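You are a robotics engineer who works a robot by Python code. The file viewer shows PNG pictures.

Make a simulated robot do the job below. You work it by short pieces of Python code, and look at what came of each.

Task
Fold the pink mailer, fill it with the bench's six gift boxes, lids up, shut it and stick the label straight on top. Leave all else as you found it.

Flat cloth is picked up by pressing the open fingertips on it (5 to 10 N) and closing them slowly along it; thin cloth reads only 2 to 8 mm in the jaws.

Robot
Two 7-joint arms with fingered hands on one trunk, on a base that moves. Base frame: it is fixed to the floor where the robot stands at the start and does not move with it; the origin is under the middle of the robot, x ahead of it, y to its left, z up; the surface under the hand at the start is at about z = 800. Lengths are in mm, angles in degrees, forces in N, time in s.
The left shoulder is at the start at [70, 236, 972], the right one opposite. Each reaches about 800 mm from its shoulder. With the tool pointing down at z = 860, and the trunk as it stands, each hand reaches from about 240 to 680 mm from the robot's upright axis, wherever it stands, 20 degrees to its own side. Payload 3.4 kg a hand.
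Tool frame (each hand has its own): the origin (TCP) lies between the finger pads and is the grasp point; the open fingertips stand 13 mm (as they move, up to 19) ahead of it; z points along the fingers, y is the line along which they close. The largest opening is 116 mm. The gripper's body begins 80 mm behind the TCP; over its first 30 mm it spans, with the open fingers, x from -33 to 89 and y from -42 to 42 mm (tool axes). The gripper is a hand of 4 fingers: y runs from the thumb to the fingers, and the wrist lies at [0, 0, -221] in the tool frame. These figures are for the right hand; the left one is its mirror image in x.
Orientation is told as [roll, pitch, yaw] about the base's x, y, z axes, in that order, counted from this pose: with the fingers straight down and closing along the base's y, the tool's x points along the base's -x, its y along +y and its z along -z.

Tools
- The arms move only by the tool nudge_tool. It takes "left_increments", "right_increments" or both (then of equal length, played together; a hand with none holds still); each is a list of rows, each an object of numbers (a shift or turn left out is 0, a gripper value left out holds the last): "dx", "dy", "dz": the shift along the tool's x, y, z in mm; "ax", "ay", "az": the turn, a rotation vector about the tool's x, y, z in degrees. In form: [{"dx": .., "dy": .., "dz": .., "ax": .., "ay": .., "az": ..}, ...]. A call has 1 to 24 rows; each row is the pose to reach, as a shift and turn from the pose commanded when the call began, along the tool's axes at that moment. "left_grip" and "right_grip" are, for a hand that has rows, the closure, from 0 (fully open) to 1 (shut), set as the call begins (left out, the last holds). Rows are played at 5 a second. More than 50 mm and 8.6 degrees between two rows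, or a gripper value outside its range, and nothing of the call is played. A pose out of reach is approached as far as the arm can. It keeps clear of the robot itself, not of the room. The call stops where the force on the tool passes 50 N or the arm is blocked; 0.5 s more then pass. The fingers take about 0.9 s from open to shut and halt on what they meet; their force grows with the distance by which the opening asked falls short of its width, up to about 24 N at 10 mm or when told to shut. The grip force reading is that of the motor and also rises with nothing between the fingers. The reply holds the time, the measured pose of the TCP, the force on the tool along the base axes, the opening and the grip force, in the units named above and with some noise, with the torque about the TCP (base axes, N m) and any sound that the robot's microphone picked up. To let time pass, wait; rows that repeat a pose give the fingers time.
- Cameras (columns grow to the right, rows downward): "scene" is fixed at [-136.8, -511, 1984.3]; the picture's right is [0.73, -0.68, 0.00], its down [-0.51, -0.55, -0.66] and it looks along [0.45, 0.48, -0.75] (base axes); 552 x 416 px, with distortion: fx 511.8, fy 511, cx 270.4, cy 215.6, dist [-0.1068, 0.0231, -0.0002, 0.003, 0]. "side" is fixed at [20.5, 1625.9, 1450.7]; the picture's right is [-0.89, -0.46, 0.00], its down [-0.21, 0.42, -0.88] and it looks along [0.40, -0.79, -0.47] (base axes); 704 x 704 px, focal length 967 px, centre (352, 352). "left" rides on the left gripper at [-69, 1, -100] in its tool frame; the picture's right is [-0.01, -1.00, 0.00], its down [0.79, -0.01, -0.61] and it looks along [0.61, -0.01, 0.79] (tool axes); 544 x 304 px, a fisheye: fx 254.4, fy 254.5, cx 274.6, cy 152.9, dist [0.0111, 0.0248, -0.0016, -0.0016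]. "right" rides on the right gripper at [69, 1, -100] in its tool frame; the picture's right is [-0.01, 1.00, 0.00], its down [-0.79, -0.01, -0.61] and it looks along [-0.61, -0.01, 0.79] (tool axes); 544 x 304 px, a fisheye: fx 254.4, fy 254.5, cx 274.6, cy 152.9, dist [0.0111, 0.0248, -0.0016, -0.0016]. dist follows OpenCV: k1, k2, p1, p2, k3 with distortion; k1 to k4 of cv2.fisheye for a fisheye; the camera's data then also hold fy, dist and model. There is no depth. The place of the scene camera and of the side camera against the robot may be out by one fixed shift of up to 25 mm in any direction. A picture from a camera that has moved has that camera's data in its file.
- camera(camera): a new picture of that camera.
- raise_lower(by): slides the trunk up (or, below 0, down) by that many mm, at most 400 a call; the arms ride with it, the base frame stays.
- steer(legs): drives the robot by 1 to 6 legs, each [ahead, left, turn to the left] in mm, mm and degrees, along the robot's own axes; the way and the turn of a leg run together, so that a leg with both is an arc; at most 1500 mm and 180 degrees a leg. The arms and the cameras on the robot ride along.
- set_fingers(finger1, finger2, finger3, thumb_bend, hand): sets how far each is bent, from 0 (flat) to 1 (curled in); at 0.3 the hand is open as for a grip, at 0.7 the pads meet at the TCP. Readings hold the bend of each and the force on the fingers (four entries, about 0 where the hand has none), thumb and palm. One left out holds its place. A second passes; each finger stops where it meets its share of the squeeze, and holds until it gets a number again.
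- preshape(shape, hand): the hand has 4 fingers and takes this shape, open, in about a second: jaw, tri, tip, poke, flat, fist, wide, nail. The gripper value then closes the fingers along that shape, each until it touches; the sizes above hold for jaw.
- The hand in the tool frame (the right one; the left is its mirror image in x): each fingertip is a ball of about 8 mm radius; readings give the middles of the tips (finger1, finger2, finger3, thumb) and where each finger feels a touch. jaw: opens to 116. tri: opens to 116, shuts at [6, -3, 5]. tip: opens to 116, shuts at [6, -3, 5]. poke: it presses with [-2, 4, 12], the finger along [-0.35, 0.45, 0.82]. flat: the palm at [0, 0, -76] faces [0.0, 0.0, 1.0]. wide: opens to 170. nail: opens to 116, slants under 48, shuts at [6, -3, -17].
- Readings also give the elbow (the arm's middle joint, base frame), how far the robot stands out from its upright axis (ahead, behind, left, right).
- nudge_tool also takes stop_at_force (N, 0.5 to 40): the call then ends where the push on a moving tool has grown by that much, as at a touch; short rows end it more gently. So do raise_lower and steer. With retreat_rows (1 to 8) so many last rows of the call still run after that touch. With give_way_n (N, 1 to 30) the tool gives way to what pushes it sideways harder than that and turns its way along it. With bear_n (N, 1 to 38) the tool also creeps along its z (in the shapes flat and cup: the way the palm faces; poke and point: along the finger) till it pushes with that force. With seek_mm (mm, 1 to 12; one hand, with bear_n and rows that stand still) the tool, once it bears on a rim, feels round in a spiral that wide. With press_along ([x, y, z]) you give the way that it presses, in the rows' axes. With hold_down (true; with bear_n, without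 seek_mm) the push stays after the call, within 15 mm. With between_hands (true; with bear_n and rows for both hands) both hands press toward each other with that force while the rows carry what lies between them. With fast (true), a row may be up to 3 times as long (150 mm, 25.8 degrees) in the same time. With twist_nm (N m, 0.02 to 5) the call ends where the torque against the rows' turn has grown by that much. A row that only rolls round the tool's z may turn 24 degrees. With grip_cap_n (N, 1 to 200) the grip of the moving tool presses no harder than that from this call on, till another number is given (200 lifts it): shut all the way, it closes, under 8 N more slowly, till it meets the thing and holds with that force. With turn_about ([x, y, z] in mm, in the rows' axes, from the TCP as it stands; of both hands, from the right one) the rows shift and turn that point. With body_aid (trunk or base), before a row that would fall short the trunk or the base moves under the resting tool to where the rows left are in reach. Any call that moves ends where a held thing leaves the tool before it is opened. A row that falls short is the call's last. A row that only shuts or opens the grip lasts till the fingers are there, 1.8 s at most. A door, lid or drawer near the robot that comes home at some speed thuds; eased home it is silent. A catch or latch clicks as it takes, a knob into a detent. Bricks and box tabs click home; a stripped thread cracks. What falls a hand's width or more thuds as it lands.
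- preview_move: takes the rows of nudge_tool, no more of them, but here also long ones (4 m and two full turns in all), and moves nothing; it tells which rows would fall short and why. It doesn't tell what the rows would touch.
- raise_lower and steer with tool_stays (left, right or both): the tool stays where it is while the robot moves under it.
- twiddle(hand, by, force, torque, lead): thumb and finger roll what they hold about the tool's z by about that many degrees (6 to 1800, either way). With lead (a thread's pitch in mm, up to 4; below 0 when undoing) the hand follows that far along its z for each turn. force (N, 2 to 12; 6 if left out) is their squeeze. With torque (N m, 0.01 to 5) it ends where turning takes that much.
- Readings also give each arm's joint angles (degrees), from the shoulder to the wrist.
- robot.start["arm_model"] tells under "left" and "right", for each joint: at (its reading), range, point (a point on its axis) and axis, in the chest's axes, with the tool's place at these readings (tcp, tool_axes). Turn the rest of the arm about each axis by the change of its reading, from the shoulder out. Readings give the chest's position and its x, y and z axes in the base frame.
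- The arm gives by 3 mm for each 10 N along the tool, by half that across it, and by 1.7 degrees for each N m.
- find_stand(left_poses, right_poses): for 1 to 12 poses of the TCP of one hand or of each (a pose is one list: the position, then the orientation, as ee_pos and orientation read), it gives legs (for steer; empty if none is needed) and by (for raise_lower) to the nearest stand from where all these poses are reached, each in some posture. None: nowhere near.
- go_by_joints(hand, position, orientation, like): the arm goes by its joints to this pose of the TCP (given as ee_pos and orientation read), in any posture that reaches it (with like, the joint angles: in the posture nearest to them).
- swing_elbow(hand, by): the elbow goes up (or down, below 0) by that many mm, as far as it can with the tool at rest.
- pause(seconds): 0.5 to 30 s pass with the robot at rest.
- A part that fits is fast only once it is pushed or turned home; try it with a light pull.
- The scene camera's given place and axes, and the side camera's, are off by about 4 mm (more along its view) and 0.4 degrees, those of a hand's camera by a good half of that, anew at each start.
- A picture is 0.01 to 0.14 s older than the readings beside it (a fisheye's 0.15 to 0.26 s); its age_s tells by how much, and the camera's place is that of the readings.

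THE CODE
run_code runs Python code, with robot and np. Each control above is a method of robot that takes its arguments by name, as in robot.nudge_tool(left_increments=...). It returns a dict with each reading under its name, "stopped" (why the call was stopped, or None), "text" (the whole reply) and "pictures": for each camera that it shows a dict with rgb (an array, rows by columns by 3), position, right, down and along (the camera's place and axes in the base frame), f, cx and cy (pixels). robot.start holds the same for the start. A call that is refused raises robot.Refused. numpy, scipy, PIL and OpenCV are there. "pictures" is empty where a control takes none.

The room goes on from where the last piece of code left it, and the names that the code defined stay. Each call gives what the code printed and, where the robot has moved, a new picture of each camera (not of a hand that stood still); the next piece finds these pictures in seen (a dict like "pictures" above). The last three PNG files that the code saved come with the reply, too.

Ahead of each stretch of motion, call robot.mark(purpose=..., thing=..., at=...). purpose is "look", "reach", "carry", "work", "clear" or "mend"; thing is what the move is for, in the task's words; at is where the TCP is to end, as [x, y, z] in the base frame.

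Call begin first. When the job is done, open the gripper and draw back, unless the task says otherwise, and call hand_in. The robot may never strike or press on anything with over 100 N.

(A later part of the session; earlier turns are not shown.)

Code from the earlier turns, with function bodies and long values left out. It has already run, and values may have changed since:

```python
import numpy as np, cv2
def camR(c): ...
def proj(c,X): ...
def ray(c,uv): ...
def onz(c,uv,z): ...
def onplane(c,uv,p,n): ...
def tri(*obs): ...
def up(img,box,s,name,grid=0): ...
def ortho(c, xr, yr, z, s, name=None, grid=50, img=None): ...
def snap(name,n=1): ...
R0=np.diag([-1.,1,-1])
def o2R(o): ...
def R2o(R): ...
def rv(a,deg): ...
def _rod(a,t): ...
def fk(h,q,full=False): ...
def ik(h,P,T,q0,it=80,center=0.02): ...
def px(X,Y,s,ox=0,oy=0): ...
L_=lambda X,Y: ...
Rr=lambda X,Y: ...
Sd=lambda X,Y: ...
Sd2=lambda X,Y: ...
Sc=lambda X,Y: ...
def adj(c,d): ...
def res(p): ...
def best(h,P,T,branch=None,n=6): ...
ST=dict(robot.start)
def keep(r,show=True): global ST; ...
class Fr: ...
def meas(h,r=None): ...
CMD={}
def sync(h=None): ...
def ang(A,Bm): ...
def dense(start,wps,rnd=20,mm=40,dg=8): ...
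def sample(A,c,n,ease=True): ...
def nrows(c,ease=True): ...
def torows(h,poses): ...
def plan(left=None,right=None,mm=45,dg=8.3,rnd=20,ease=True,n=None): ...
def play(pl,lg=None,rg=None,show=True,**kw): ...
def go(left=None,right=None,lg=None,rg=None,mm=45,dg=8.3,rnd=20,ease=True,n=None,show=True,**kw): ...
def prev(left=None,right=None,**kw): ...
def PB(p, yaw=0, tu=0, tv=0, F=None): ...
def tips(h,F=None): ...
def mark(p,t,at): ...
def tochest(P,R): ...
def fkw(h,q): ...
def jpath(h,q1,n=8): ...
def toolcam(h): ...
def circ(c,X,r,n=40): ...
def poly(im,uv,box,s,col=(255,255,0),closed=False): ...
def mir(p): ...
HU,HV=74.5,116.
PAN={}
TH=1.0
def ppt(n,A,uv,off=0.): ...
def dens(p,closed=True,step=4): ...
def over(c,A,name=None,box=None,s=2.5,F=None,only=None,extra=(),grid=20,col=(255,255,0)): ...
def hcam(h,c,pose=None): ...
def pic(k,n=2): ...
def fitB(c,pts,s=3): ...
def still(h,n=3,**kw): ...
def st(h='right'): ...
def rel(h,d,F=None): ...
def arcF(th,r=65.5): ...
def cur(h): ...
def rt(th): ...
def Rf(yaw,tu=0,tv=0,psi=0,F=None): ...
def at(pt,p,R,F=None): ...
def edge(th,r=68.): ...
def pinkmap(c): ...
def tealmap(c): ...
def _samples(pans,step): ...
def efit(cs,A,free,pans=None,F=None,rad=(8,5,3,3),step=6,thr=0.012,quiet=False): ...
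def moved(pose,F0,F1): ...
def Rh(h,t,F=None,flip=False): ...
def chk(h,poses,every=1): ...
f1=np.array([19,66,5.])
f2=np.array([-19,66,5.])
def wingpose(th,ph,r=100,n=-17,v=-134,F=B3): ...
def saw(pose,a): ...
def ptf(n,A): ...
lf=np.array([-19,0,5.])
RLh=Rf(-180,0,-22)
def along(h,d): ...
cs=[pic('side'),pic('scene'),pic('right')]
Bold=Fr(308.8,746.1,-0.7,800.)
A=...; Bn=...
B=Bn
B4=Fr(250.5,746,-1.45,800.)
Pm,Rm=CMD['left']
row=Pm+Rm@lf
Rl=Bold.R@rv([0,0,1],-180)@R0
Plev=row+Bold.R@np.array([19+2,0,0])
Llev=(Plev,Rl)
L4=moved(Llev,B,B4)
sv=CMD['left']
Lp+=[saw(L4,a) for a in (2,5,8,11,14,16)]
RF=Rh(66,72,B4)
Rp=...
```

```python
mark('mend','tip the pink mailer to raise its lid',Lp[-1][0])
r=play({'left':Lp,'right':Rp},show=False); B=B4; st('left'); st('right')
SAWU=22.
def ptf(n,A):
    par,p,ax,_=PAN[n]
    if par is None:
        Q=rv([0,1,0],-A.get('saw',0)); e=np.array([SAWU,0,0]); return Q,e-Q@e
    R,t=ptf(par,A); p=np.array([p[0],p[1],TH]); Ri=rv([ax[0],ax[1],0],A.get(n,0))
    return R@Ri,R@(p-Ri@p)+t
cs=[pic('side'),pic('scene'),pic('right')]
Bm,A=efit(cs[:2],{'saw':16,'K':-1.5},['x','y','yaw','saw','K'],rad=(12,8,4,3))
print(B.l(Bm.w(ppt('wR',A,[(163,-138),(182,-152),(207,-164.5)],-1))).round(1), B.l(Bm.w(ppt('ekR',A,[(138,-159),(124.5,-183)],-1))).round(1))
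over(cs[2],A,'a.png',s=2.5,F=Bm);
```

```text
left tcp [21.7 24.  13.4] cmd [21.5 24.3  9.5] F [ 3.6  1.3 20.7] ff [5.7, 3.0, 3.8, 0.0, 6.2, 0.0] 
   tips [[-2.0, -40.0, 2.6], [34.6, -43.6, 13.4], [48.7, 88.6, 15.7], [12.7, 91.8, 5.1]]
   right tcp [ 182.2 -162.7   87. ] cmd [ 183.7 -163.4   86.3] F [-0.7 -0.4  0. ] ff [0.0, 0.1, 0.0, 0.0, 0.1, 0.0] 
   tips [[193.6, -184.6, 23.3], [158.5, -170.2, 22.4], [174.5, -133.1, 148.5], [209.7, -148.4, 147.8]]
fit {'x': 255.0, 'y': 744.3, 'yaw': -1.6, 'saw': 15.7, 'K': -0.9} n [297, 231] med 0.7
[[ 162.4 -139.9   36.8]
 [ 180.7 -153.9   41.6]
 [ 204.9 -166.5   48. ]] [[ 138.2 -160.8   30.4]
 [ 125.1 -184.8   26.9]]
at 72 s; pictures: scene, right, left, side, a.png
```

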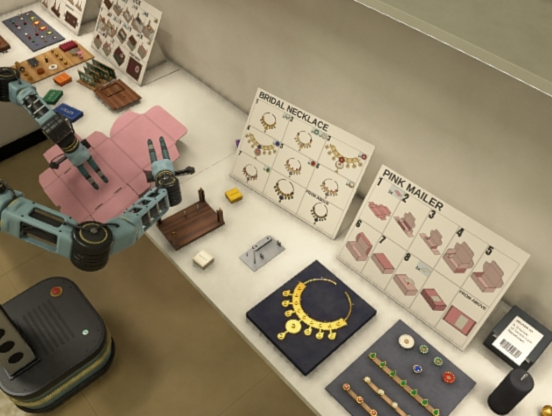

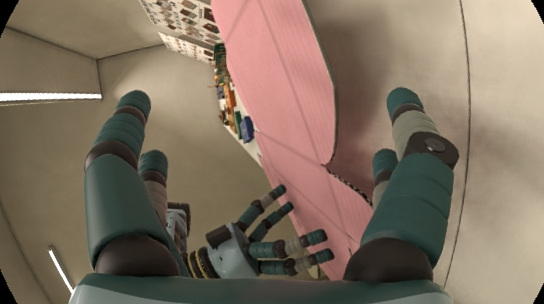

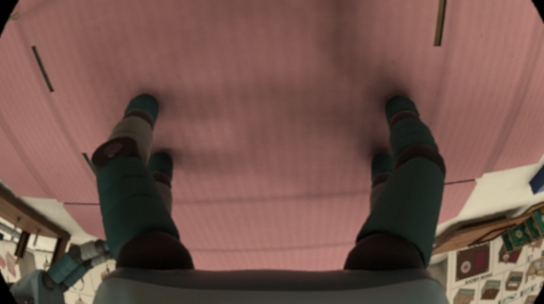

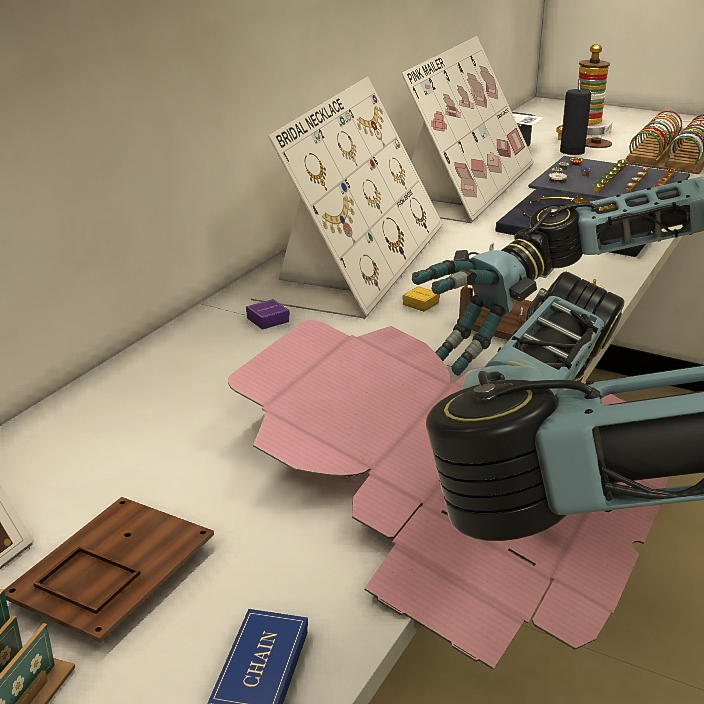

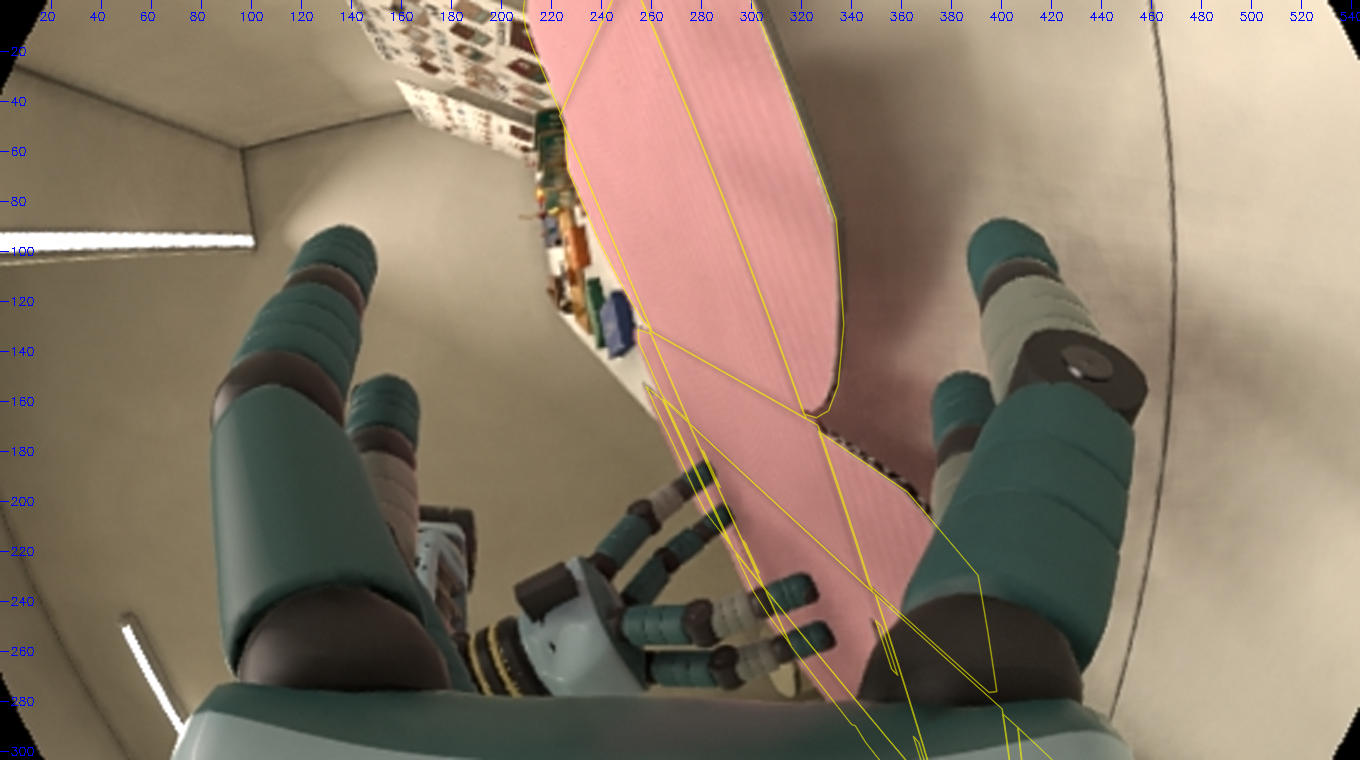

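```python
mark('reach','lid of the pink mailer',at(f2,[183,-124,17],RF)[0])
r=go(right=[at(f2,[168,-158,16.5],RF),at(f2,[183,-124,16.5],RF)],mm=14,rnd=6,show=False); st('right')
dB=B.R@np.array([55.,0,0])
R_in=CMD['right']
Lp=[saw(L4,a) for a in (14,10,6,2,0)]+[(L4[0]+dB*s,L4[1]) for s in (.1,.3,.5,.7,.9,1)]
Rp=[R_in]*5+[(R_in[0]+dB*s,R_in[1]) for s in (.1,.3,.5,.7,.9,1)]
mark('work','pink mailer, base flat with the lid on the fingers',Lp[-1][0])
r=play({'left':Lp+Lp[-1:],'right':Rp+Rp[-1:]},show=False); B=Fr(307.5,744.5,-1.6,800.); st('left'); st('right')
cs=[pic('side'),pic('scene'),pic('right')]
B,A=efit(cs,{'K':14,'lid':2,'wR':4},['x','y','yaw','K','lid'],rad=(12,8,4,3))
over(cs[2],A,'a.png',s=2.5);
```

```text
right tcp [ 207.4 -117.5   81.4] cmd [ 206.7 -117.4   80.8] F [-1.2  0.1  0. ] ff [0.0, 0.7, 0.1, 0.0, 0.0, 0.0] 
   tips [[218.9, -139.4, 17.7], [182.9, -125.5, 15.8], [199.8, -87.8, 142.9], [235.0, -103.2, 142.2]]
   left tcp [20.2 24.6 14. ] cmd [22.1 24.4  9.3] F [-8.   1.2 20.4] ff [7.2, 4.3, 5.2, 0.0, 4.2, 0.0] 
   tips [[-4.8, -39.1, 9.2], [32.6, -43.3, 8.4], [45.3, 88.2, 8.9], [8.5, 92.9, 8.7]]
   right tcp [ 202.2 -117.5   83.7] cmd [ 205.  -116.8   80.8] F [-1.  -0.9 -3. ] ff [0.0, 2.6, 0.1, 0.1, 0.1, 0.0] 
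   tips [[213.8, -139.3, 20.0], [178.7, -123.9, 20.2], [194.3, -88.0, 145.2], [229.6, -103.2, 144.5]]
fit {'x': 305.9, 'y': 746.4, 'yaw': -0.3, 'K': 20.1, 'lid': -5.7} n [249, 219, 144] med 0.82
at 77 s; pictures: scene, right, left, side, a.png
```

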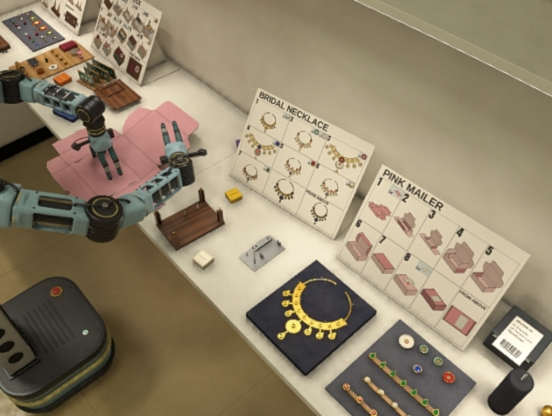

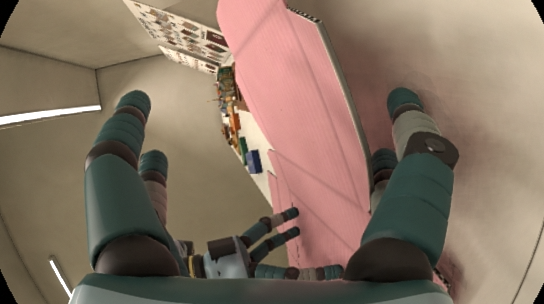

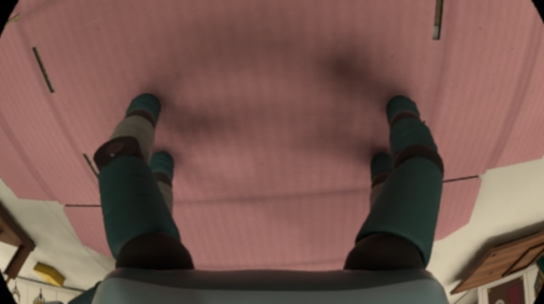

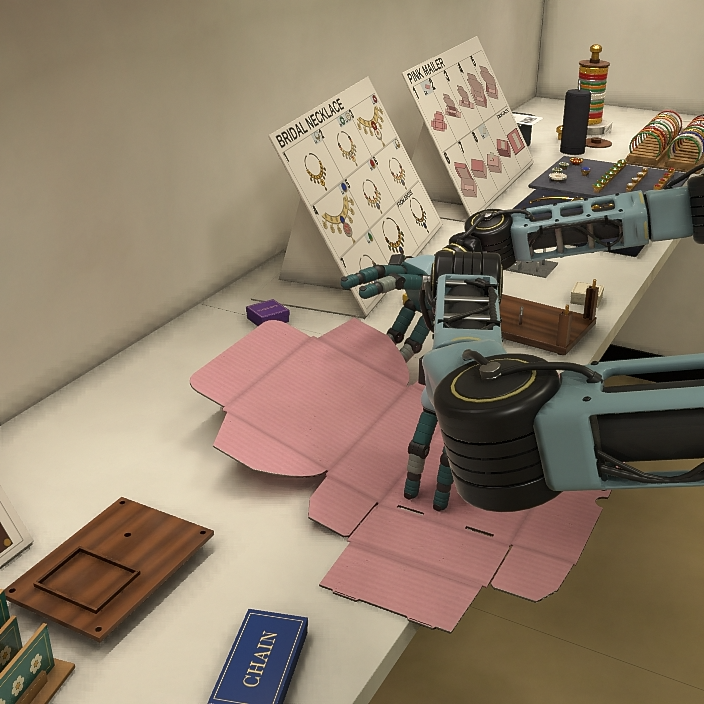

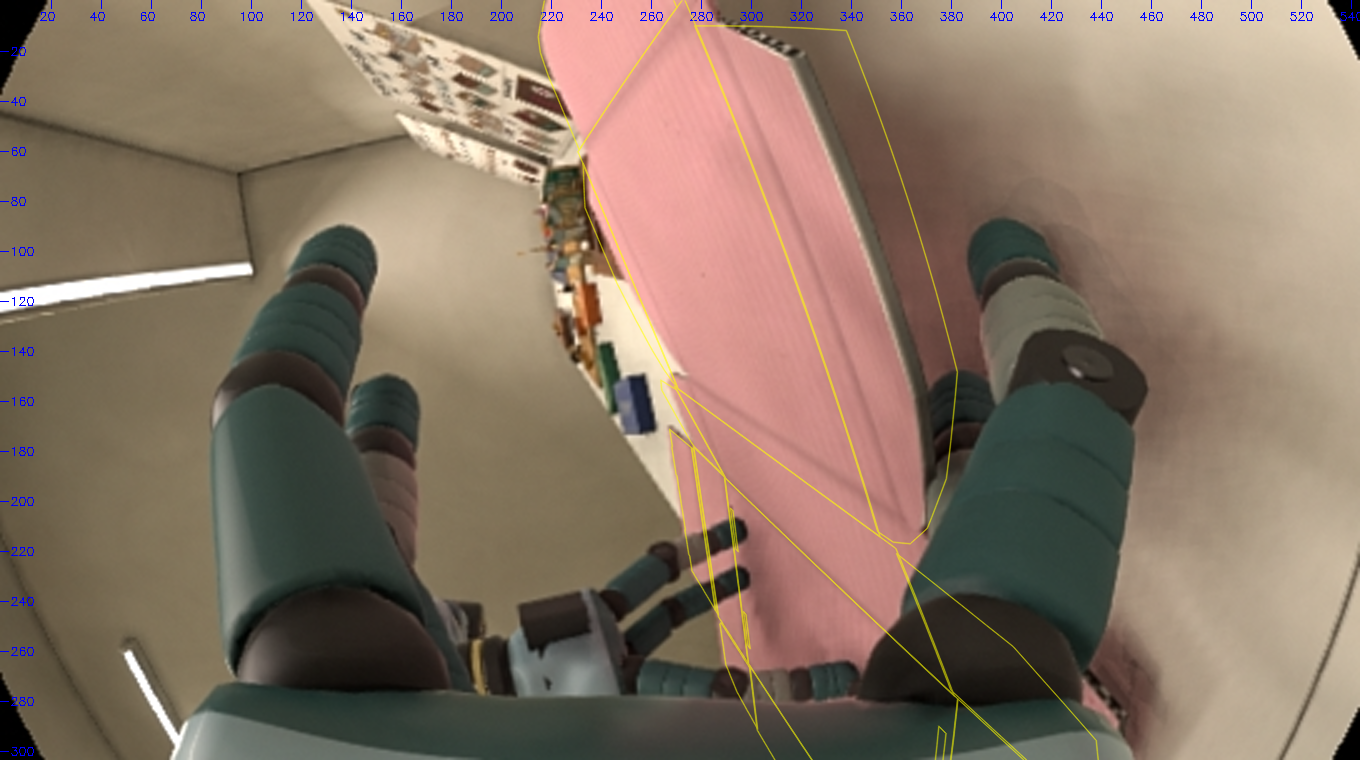

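```python
B,A=efit(cs,{'K':15,'lid':0,'wR':15},['x','y','yaw','K','lid','wR'],rad=(10,6,4,3))
efit(cs[:2],A,['x','y','yaw','K','lid','wR','saw'],rad=(6,4,3))
over(cs[2],A,'a.png',s=2.5); over(cs[0],A,'b.png',box=(140,300,640,670),s=3);
```

```text
fit {'x': 305.8, 'y': 745.9, 'yaw': -0.5, 'K': 13.4, 'lid': 3.3, 'wR': 17.6} n [249, 206, 152] med 0.56
fit {'x': 306.1, 'y': 745.3, 'yaw': -0.4, 'K': 14.1, 'lid': 1.4, 'wR': 17.4, 'saw': 0.5} n [255, 200] med 0.55
at 77 s; pictures: a.png, b.png
```

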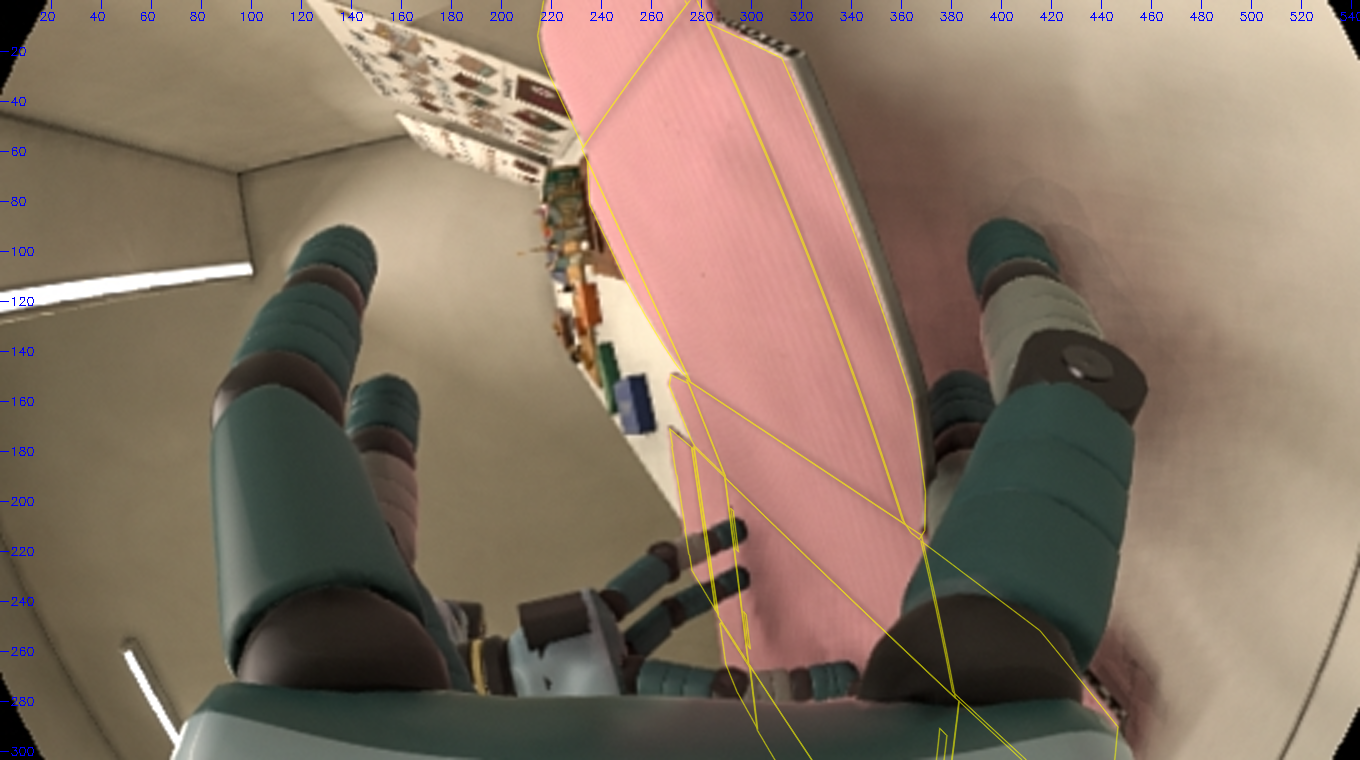

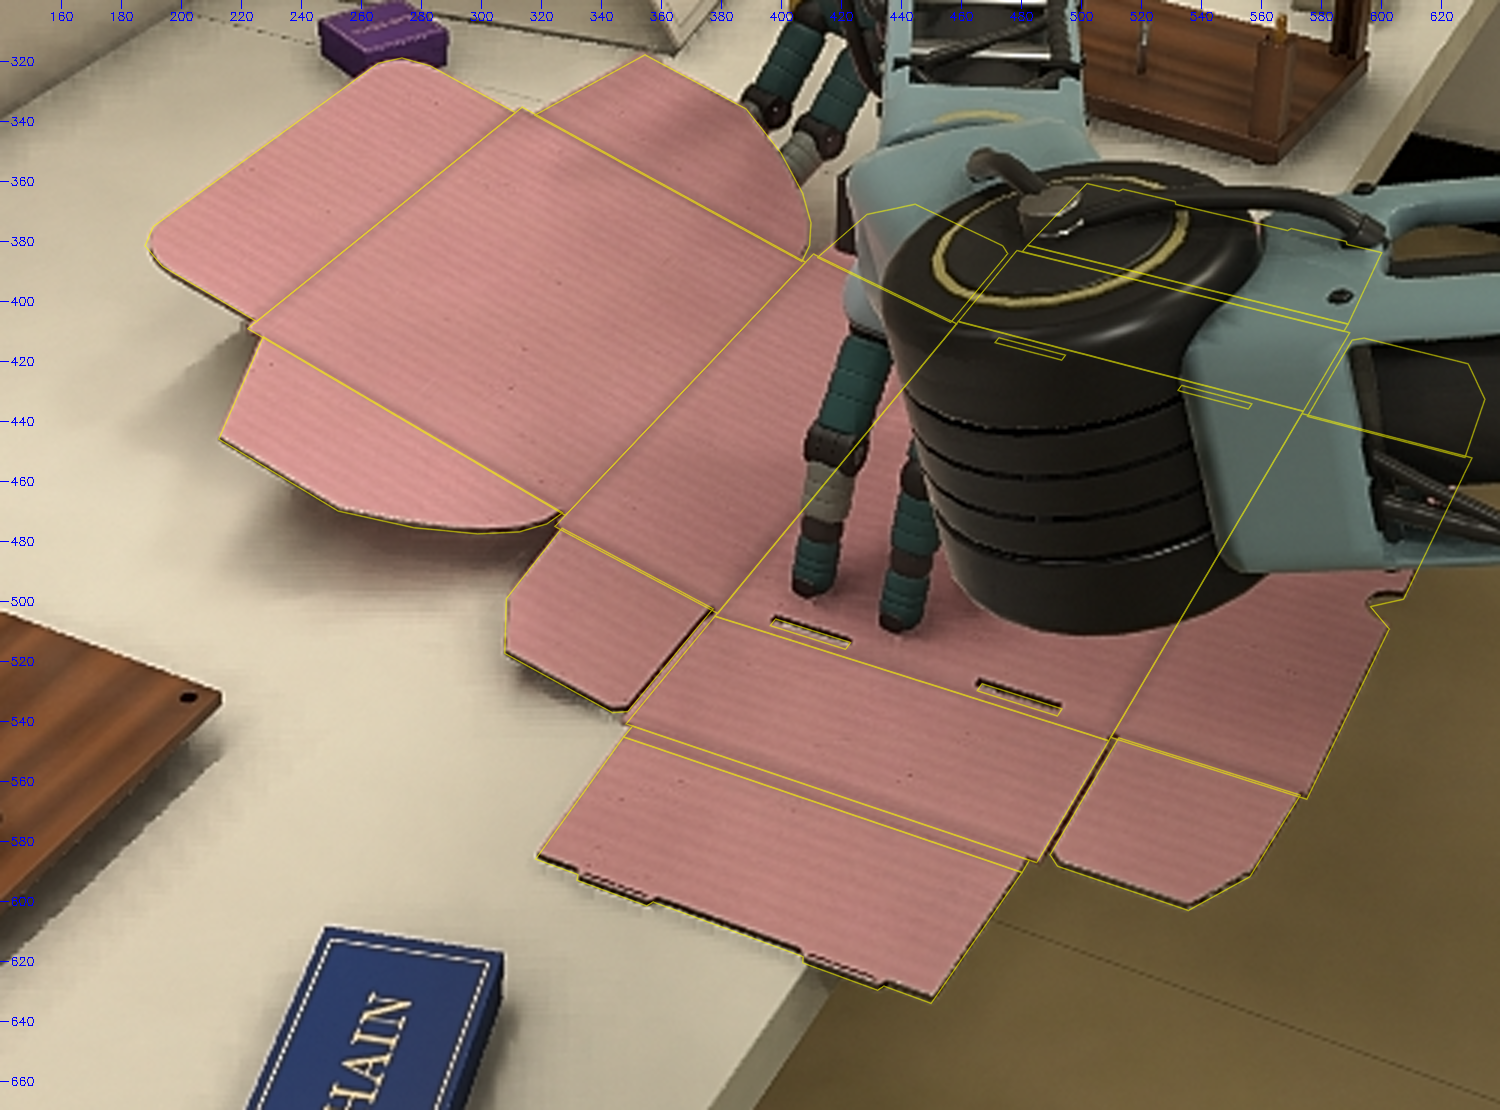

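```python
tip0=B.l(CMD['right'][0]+CMD['right'][1]@f2); print(tip0)
HK=np.array([HU,0,1.]); d0=rv([0,1,0],15)@(tip0-HK); print(d0)
def kpose(th,r=None,n=None,v=None,hd=None,ph=None):
    s=np.clip((th-15)/50,0,1)
    r=d0[0]-3*s if r is None else r; n=d0[2] if n is None else n; v=d0[1]+6*s if v is None else v
    hd=65+23*s if hd is None else hd; ph=(th-15)*.68 if ph is None else ph
    return at(f2,HK+rv([0,1,0],-th)@np.array([r,v,n]),B.R@rv([0,1,0],-ph)@B.R.T@Rh(hd,72))
Lv=CMD['left']; rowL=Lv[0]+Lv[1]@lf
def lpose(t):
    R=Lv[1]@rv([0,1,0],t*sgnL); return rowL+B.R@np.array([-3*min(1,t/5)-8*np.radians(t),0,0])-R@lf,R
sgnL=1
if (B.R.T@lpose(20)[1][:,2])[0]<0: sgnL=-1
ths=[18,23,29,36,43,50,57,62,65,65,65]
Rp=[kpose(t) for t in ths]; Lp=[lpose(max(0,(t-25)*.33)) for t in ths]
chk('right',[kpose(t) for t in range(15,125,10)],3); print(B.R.T@lpose(20)[1][:,2])
mark('work','fold up the back wall of the pink mailer',kpose(65)[0])
r=play({'left':Lp,'right':Rp},show=False); st('left'); st('right')
cs=[pic('side'),pic('scene'),pic('right')]
_,A=efit(cs,{'K':62,'lid':4,'wR':18},['x','y','yaw','K','lid','wR'],rad=(12,8,4,3))
over(cs[2],A,'a.png',s=2.5,F=_);
```

```text
[ 180.6656737  -128.27463477   16.5       ]
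[ 106.55986129 -128.27463477  -12.50584798]
0 [ 62  38 -73  58 -32  46 -89] err 0.0 marg 56 elbow [-173. -379.  222.] wrist [ 116. -313.  149.]
3 [  57   44  -62   71  -37   52 -106] err 0.0 marg 63 elbow [-197. -406.  217.] wrist [  93. -320.  184.]
6 [  45   53  -50   92  -43   50 -119] err 0.0 marg 52 elbow [-244. -440.  209.] wrist [  36. -318.  206.]
9 [  13   56  -24  112  -48   44 -138] err 0.0 marg 32 elbow [-324. -453.  172.] wrist [ -51. -318.  179.]
10 [   0   50  -13  116  -54   47 -144] err 0.0 marg 28 elbow [-356. -438.  144.] wrist [ -76. -318.  161.]
[ 0.33946011 -0.04176853 -0.93969262]
   left tcp [19.5 23.5 17.4] cmd [17.8 22.8 13.5] F [ 5.1  4.  23. ] ff [12.7, 0.0, 0.0, 0.0, 9.8, 0.0] 
   tips [[-5.6, -39.7, 8.8], [30.6, -44.3, 18.3], [46.9, 86.4, 16.4], [11.2, 92.2, 8.8]]
   right tcp [ 109.6 -108.   152.3] cmd [ 109.8 -107.3  153.8] F [ 1.6 -4.  -2.5] ff [0.0, 5.4, 0.0, 0.0, 0.1, 0.1] 
   tips [[161.1, -124.6, 110.6], [129.4, -125.1, 87.4], [59.8, -82.8, 192.4], [91.9, -83.7, 213.5]]
fit {'x': 305.2, 'y': 751.9, 'yaw': -0.7, 'K': 58.9, 'lid': -3.7, 'wR': 29.4} n [216, 253, 155] med 1.06
at 80 s; pictures: scene, right, left, side, a.png
```

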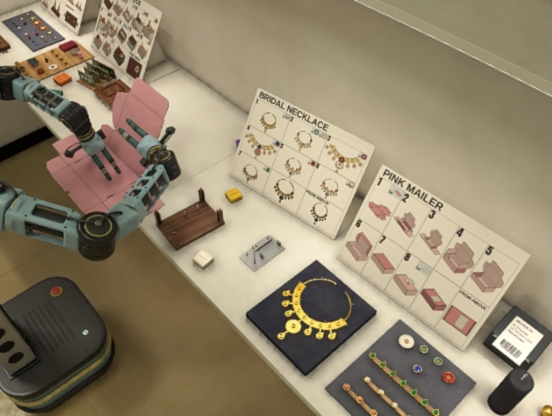

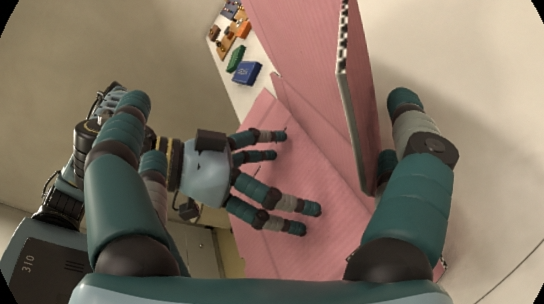

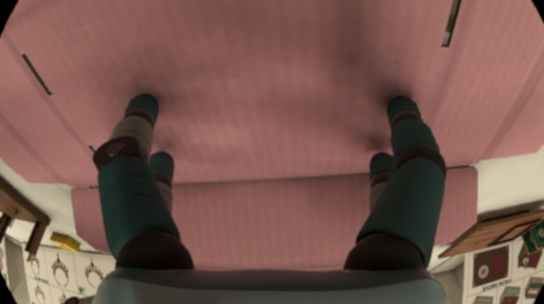

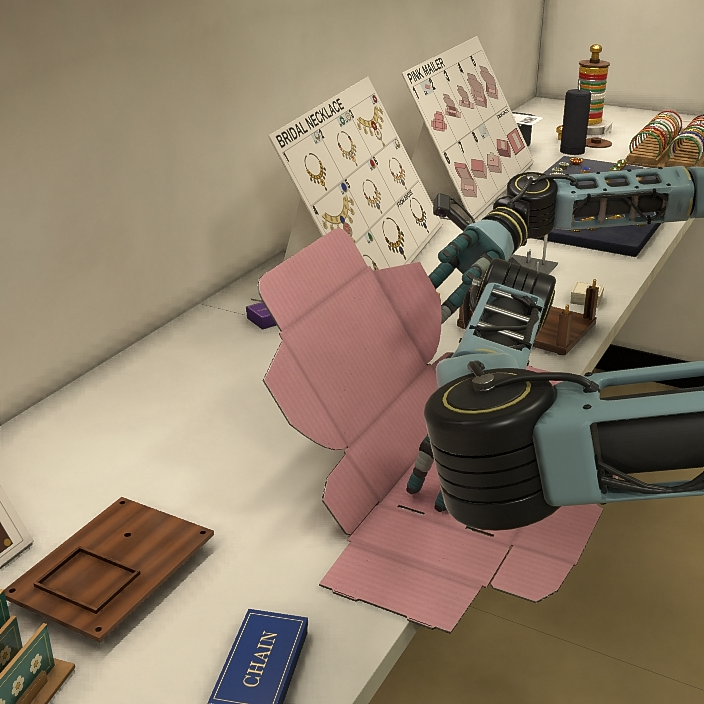

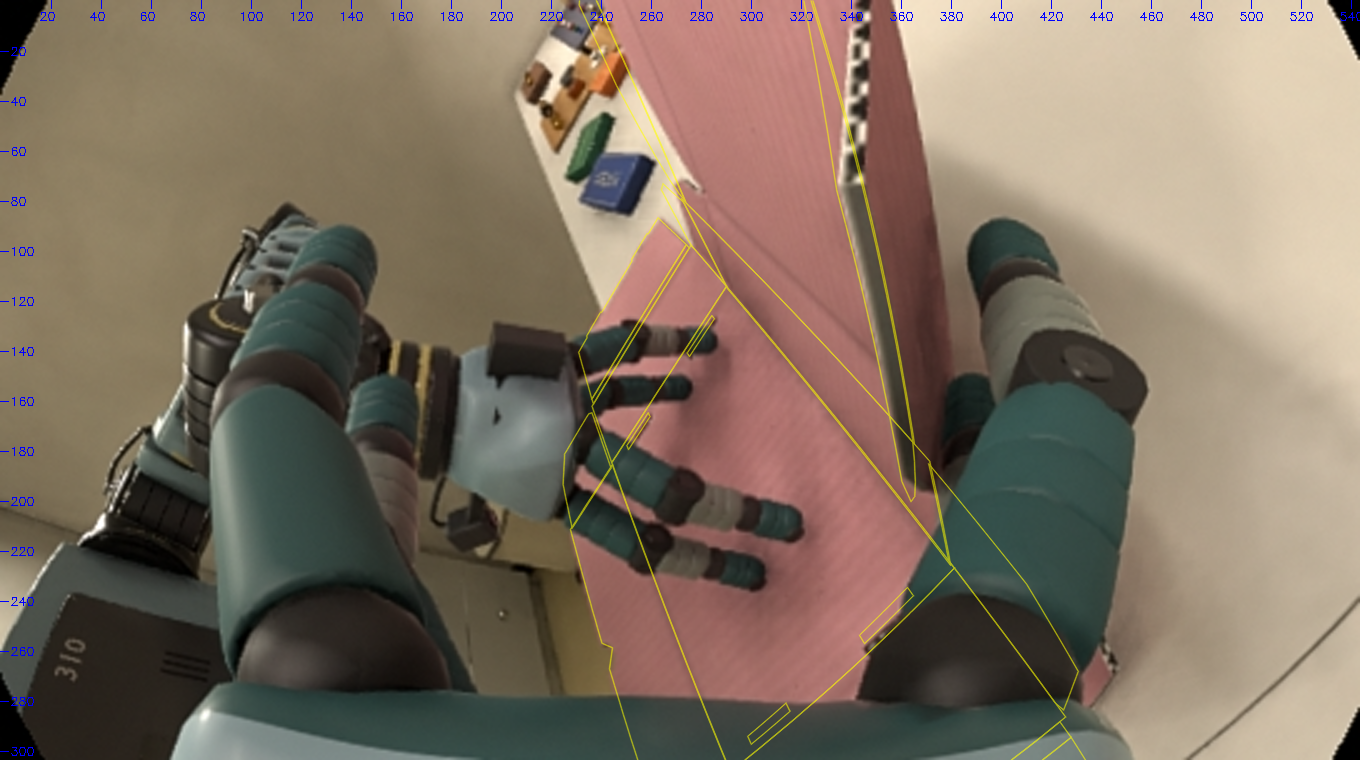

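```python
for g in ({'K':52,'lid':3,'wR':35},{'K':48,'lid':6,'wR':45}):
    Bn,A=efit(cs[:2],g,['x','y','yaw','K','lid','wR'],rad=(10,6,4,3))
Bn,A=efit(cs,A,['x','y','yaw','K','lid','wR'],rad=(6,4,3),F=Bn)
over(cs[2],A,'a.png',s=2.5,F=Bn); over(cs[0],A,'b.png',box=(200,200,640,670),s=3,F=Bn);
R_,t_=ptf('lid',A); X=Bn.l(meas('right')[0]+meas('right')[1]@f2); print('tip in lid frame',(X-t_)@R_)
```

```text
fit {'x': 305.2, 'y': 745.6, 'yaw': -0.7, 'K': 50.5, 'lid': 5.2, 'wR': 41.4} n [276, 271] med 0.55
fit {'x': 305.1, 'y': 745.6, 'yaw': -0.7, 'K': 50.5, 'lid': 5.2, 'wR': 41.3} n [277, 271] med 0.55
fit {'x': 305.1, 'y': 744.6, 'yaw': -0.7, 'K': 49.4, 'lid': 6.2, 'wR': 42.3} n [275, 265, 160] med 0.72
tip in lid frame [ 178.84319928 -122.05299993   11.25129094]
at 80 s; pictures: a.png, b.png
```

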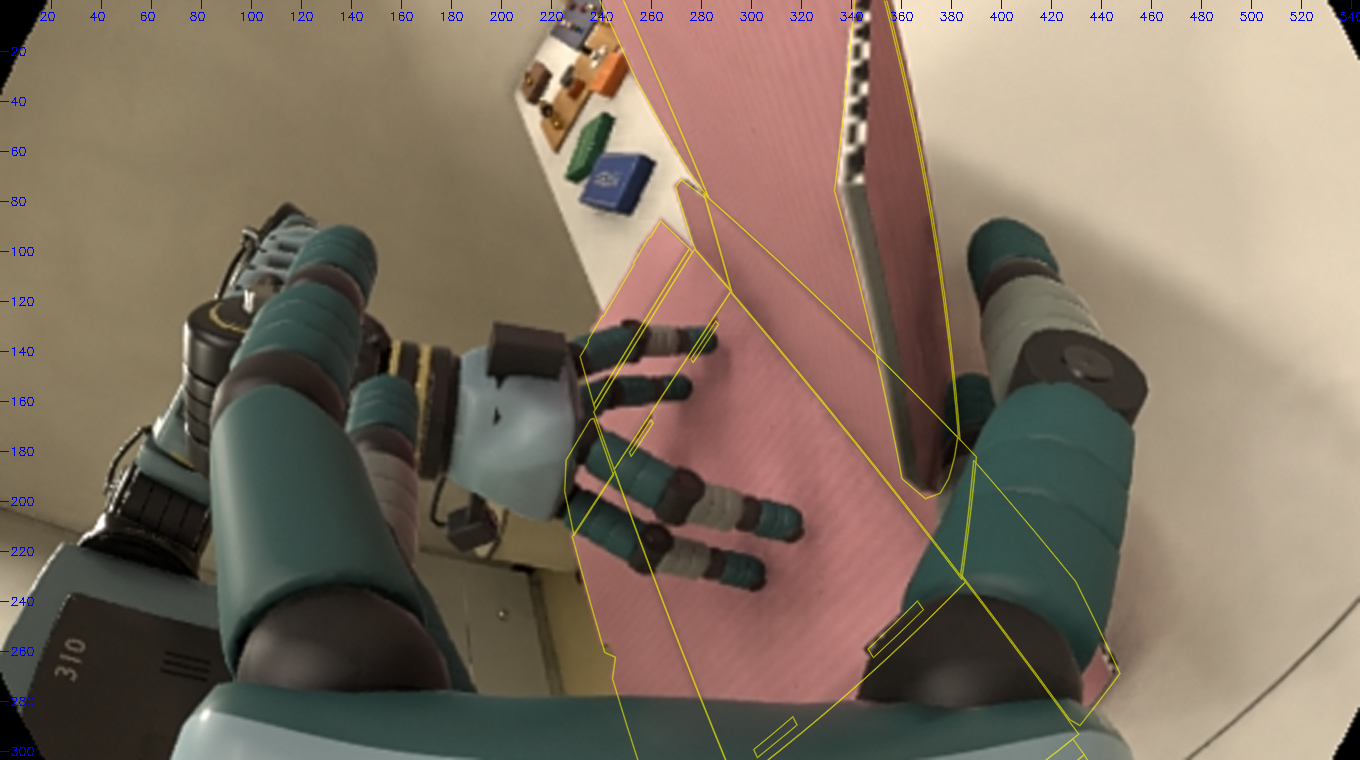

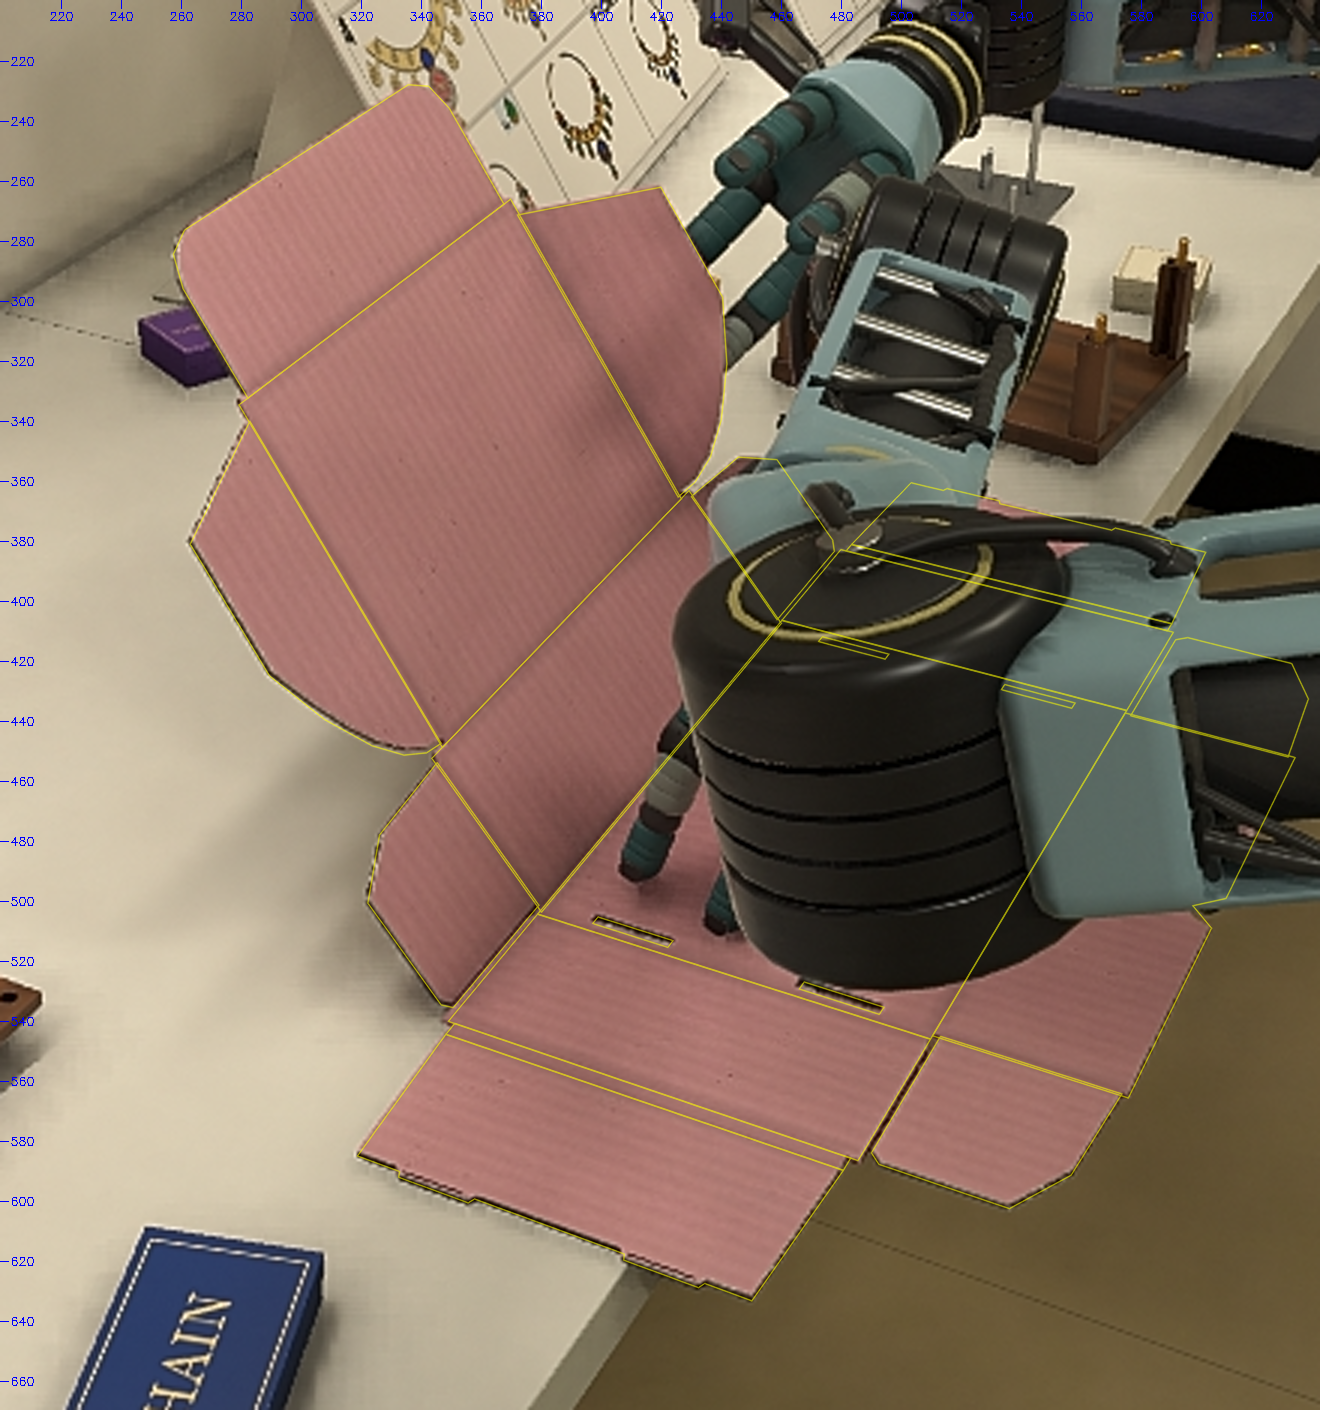

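```python
B=Fr(305.2,745.6,-0.7,800.)
mark('work','fold up the back wall of the pink mailer',kpose(35,104,-12.5,-92,88,28)[0])
r=go(right=[kpose(50,104,-12.5,-122,88,32),kpose(37,104,-12.5,-117,88,28),kpose(35,104,-12.5,-92,88,26)],mm=14,rnd=6,show=False); st('right')
cs=[pic('side'),pic('scene'),pic('right')]
Bn,A=efit(cs[:2],{'K':37,'lid':0,'wR':28},['x','y','yaw','K','lid','wR'],rad=(12,8,4,3))
over(cs[2],A,'a.png',s=2.5,F=Bn);
```

```text
right tcp [154.  -78.  118.2] cmd [156.2 -77.  116.8] F [ 1.8 -5.7 -0.9] ff [0.1, 4.7, 0.0, 0.1, 0.0, 0.0] 
   tips [[199.2, -94.0, 69.6], [164.6, -94.7, 51.1], [110.2, -53.4, 165.1], [144.9, -54.1, 181.5]]
fit {'x': 304.4, 'y': 746.4, 'yaw': -0.3, 'K': 36.0, 'lid': 2.6, 'wR': 40.1} n [253, 252] med 0.56
at 82 s; pictures: scene, right, side, a.png
```

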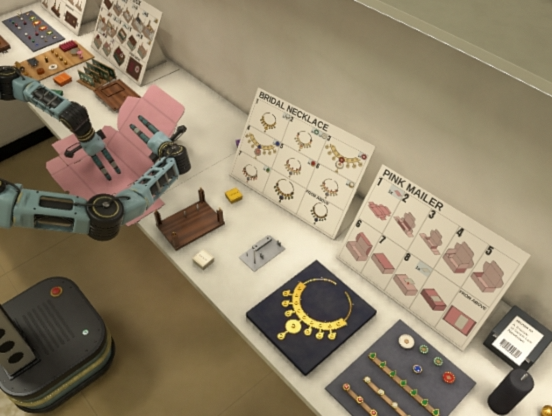

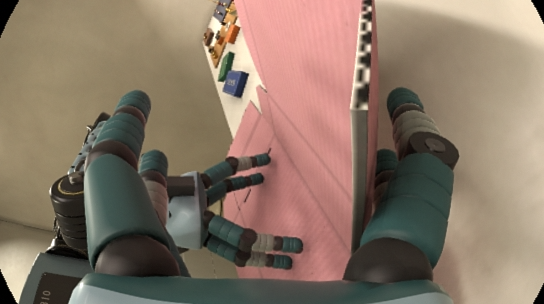

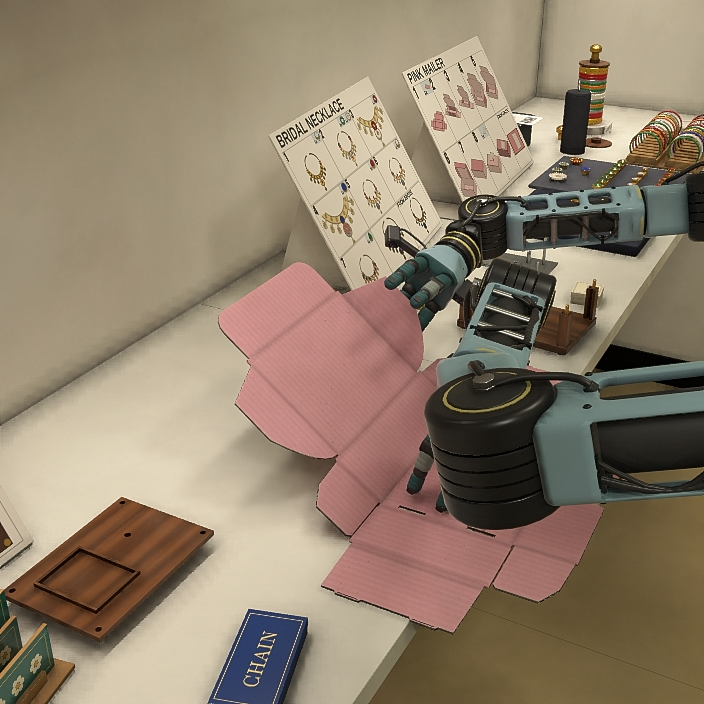

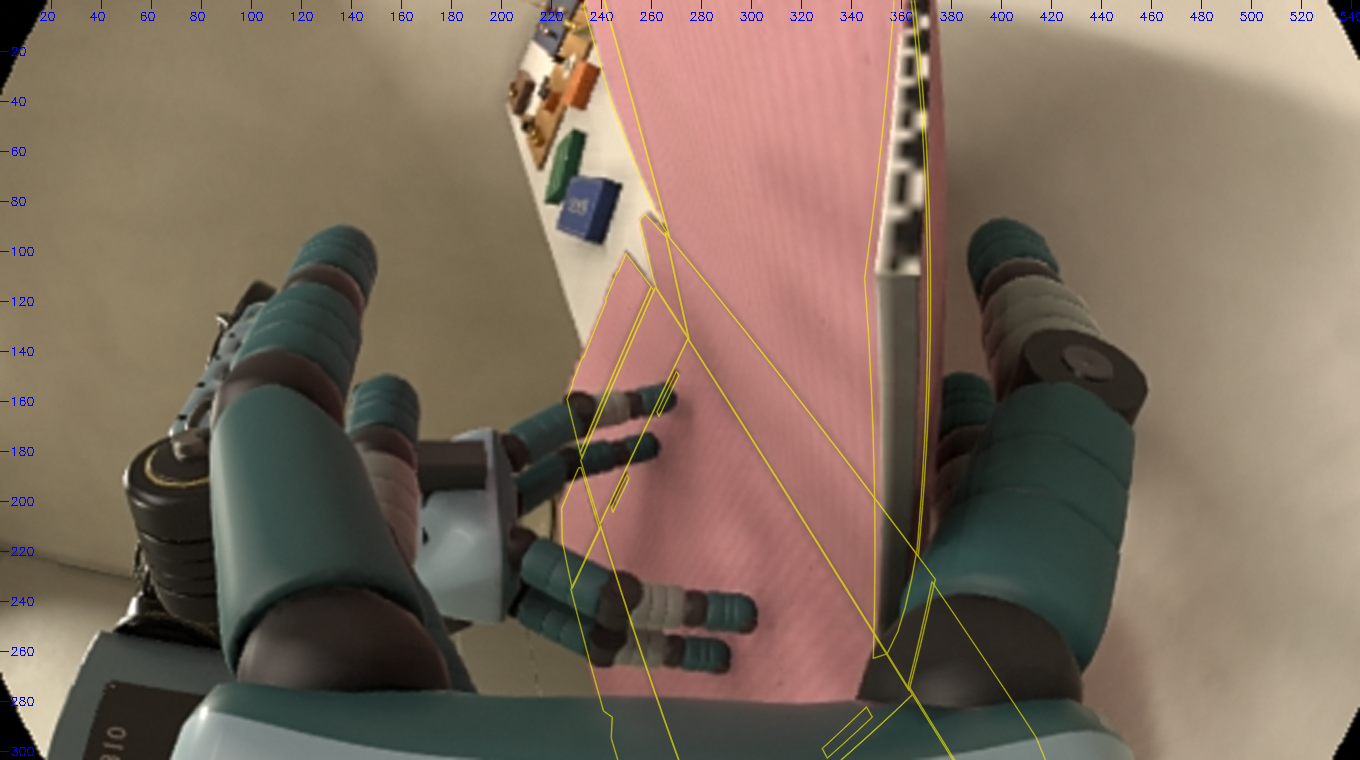

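```python
def moment(h='right'):
    F=np.array(ST[h+'_force'])@B.R; T=np.array(ST[h+'_torque'])@B.R; p=(B.l(meas(h)[0])-HK)/1000
    return (T+np.cross(p,F)).round(3),F.round(1)
print(moment())
def kp(th):
    s=np.clip((th-35)/50,0,1)
    return at(f2,HK+rv([0,1,0],-th)@np.array([102,-93,-10.]),B.R@rv([0,1,0],-(26+(th-35)*.56))@B.R.T@Rh(88+17*s,72+20*s))
ths=[38,43,49,55,62,69,76,82,86,88,88,88]
chk('right',[kp(t) for t in range(35,135,10)],3)
mark('work','fold up the back wall of the pink mailer',kp(88)[0])
r=play({'left':[lpose(13.2+(t-35)*.2) for t in ths],'right':[kp(t) for t in ths]},show=False); st('left'); st('right'); print(moment())
cs=[pic('side'),pic('scene'),pic('right')]
Bn,A=efit(cs[:2],{'K':86,'lid':4,'wR':32},['x','y','yaw','K','lid','wR'],rad=(12,8,4,3))
over(cs[0],A,'a.png',box=(200,150,640,670),s=2.5,F=Bn);
```

```text
(array([ 0.586,  0.237, -0.293]), array([ 1.8, -5.7, -0.9]))
0 [  62   38  -68   64  -36   57 -115] err 0.0 marg 57 elbow [-171. -381.  221.] wrist [ 117. -288.  176.]
3 [  54   40  -54   70  -39   71 -130] err 0.0 marg 42 elbow [-190. -392.  202.] wrist [ 103. -306.  189.]
6 [  43   44  -43   84  -46   77 -139] err 0.0 marg 33 elbow [-222. -410.  183.] wrist [  65. -309.  200.]
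9 [  18   47  -24  105  -58   73 -150] err 0.0 marg 22 elbow [-294. -424.  144.] wrist [ -14. -309.  179.]
   left tcp [13.6 23.2 21.3] cmd [14.9 23.4 16.5] F [ 1.   2.4 21.5] ff [10.7, 0.0, 0.0, 0.0, 10.6, 0.0] 
   tips [[-10.5, -40.3, 10.4], [24.5, -44.6, 25.5], [40.6, 86.1, 24.2], [8.2, 91.7, 9.9]]
   right tcp [ 44.4 -92.6 157.4] cmd [ 45.1 -95.1 156.4] F [ 1.2 -0.9  0. ] ff [0.0, 2.4, 0.0, 0.0, 0.0, 0.0] 
   tips [[107.7, -80.6, 134.7], [88.3, -91.0, 104.1], [-20.8, -95.9, 178.9], [0.5, -85.2, 209.1]]
(array([0.09 , 0.079, 0.159]), array([ 1.2, -0.9,  0. ]))
fit {'x': 302.8, 'y': 743.4, 'yaw': -0.9, 'K': 83.6, 'lid': 3.9, 'wR': 20.1} n [249, 257] med 0.77
at 85 s; pictures: scene, right, left, side, a.png
```

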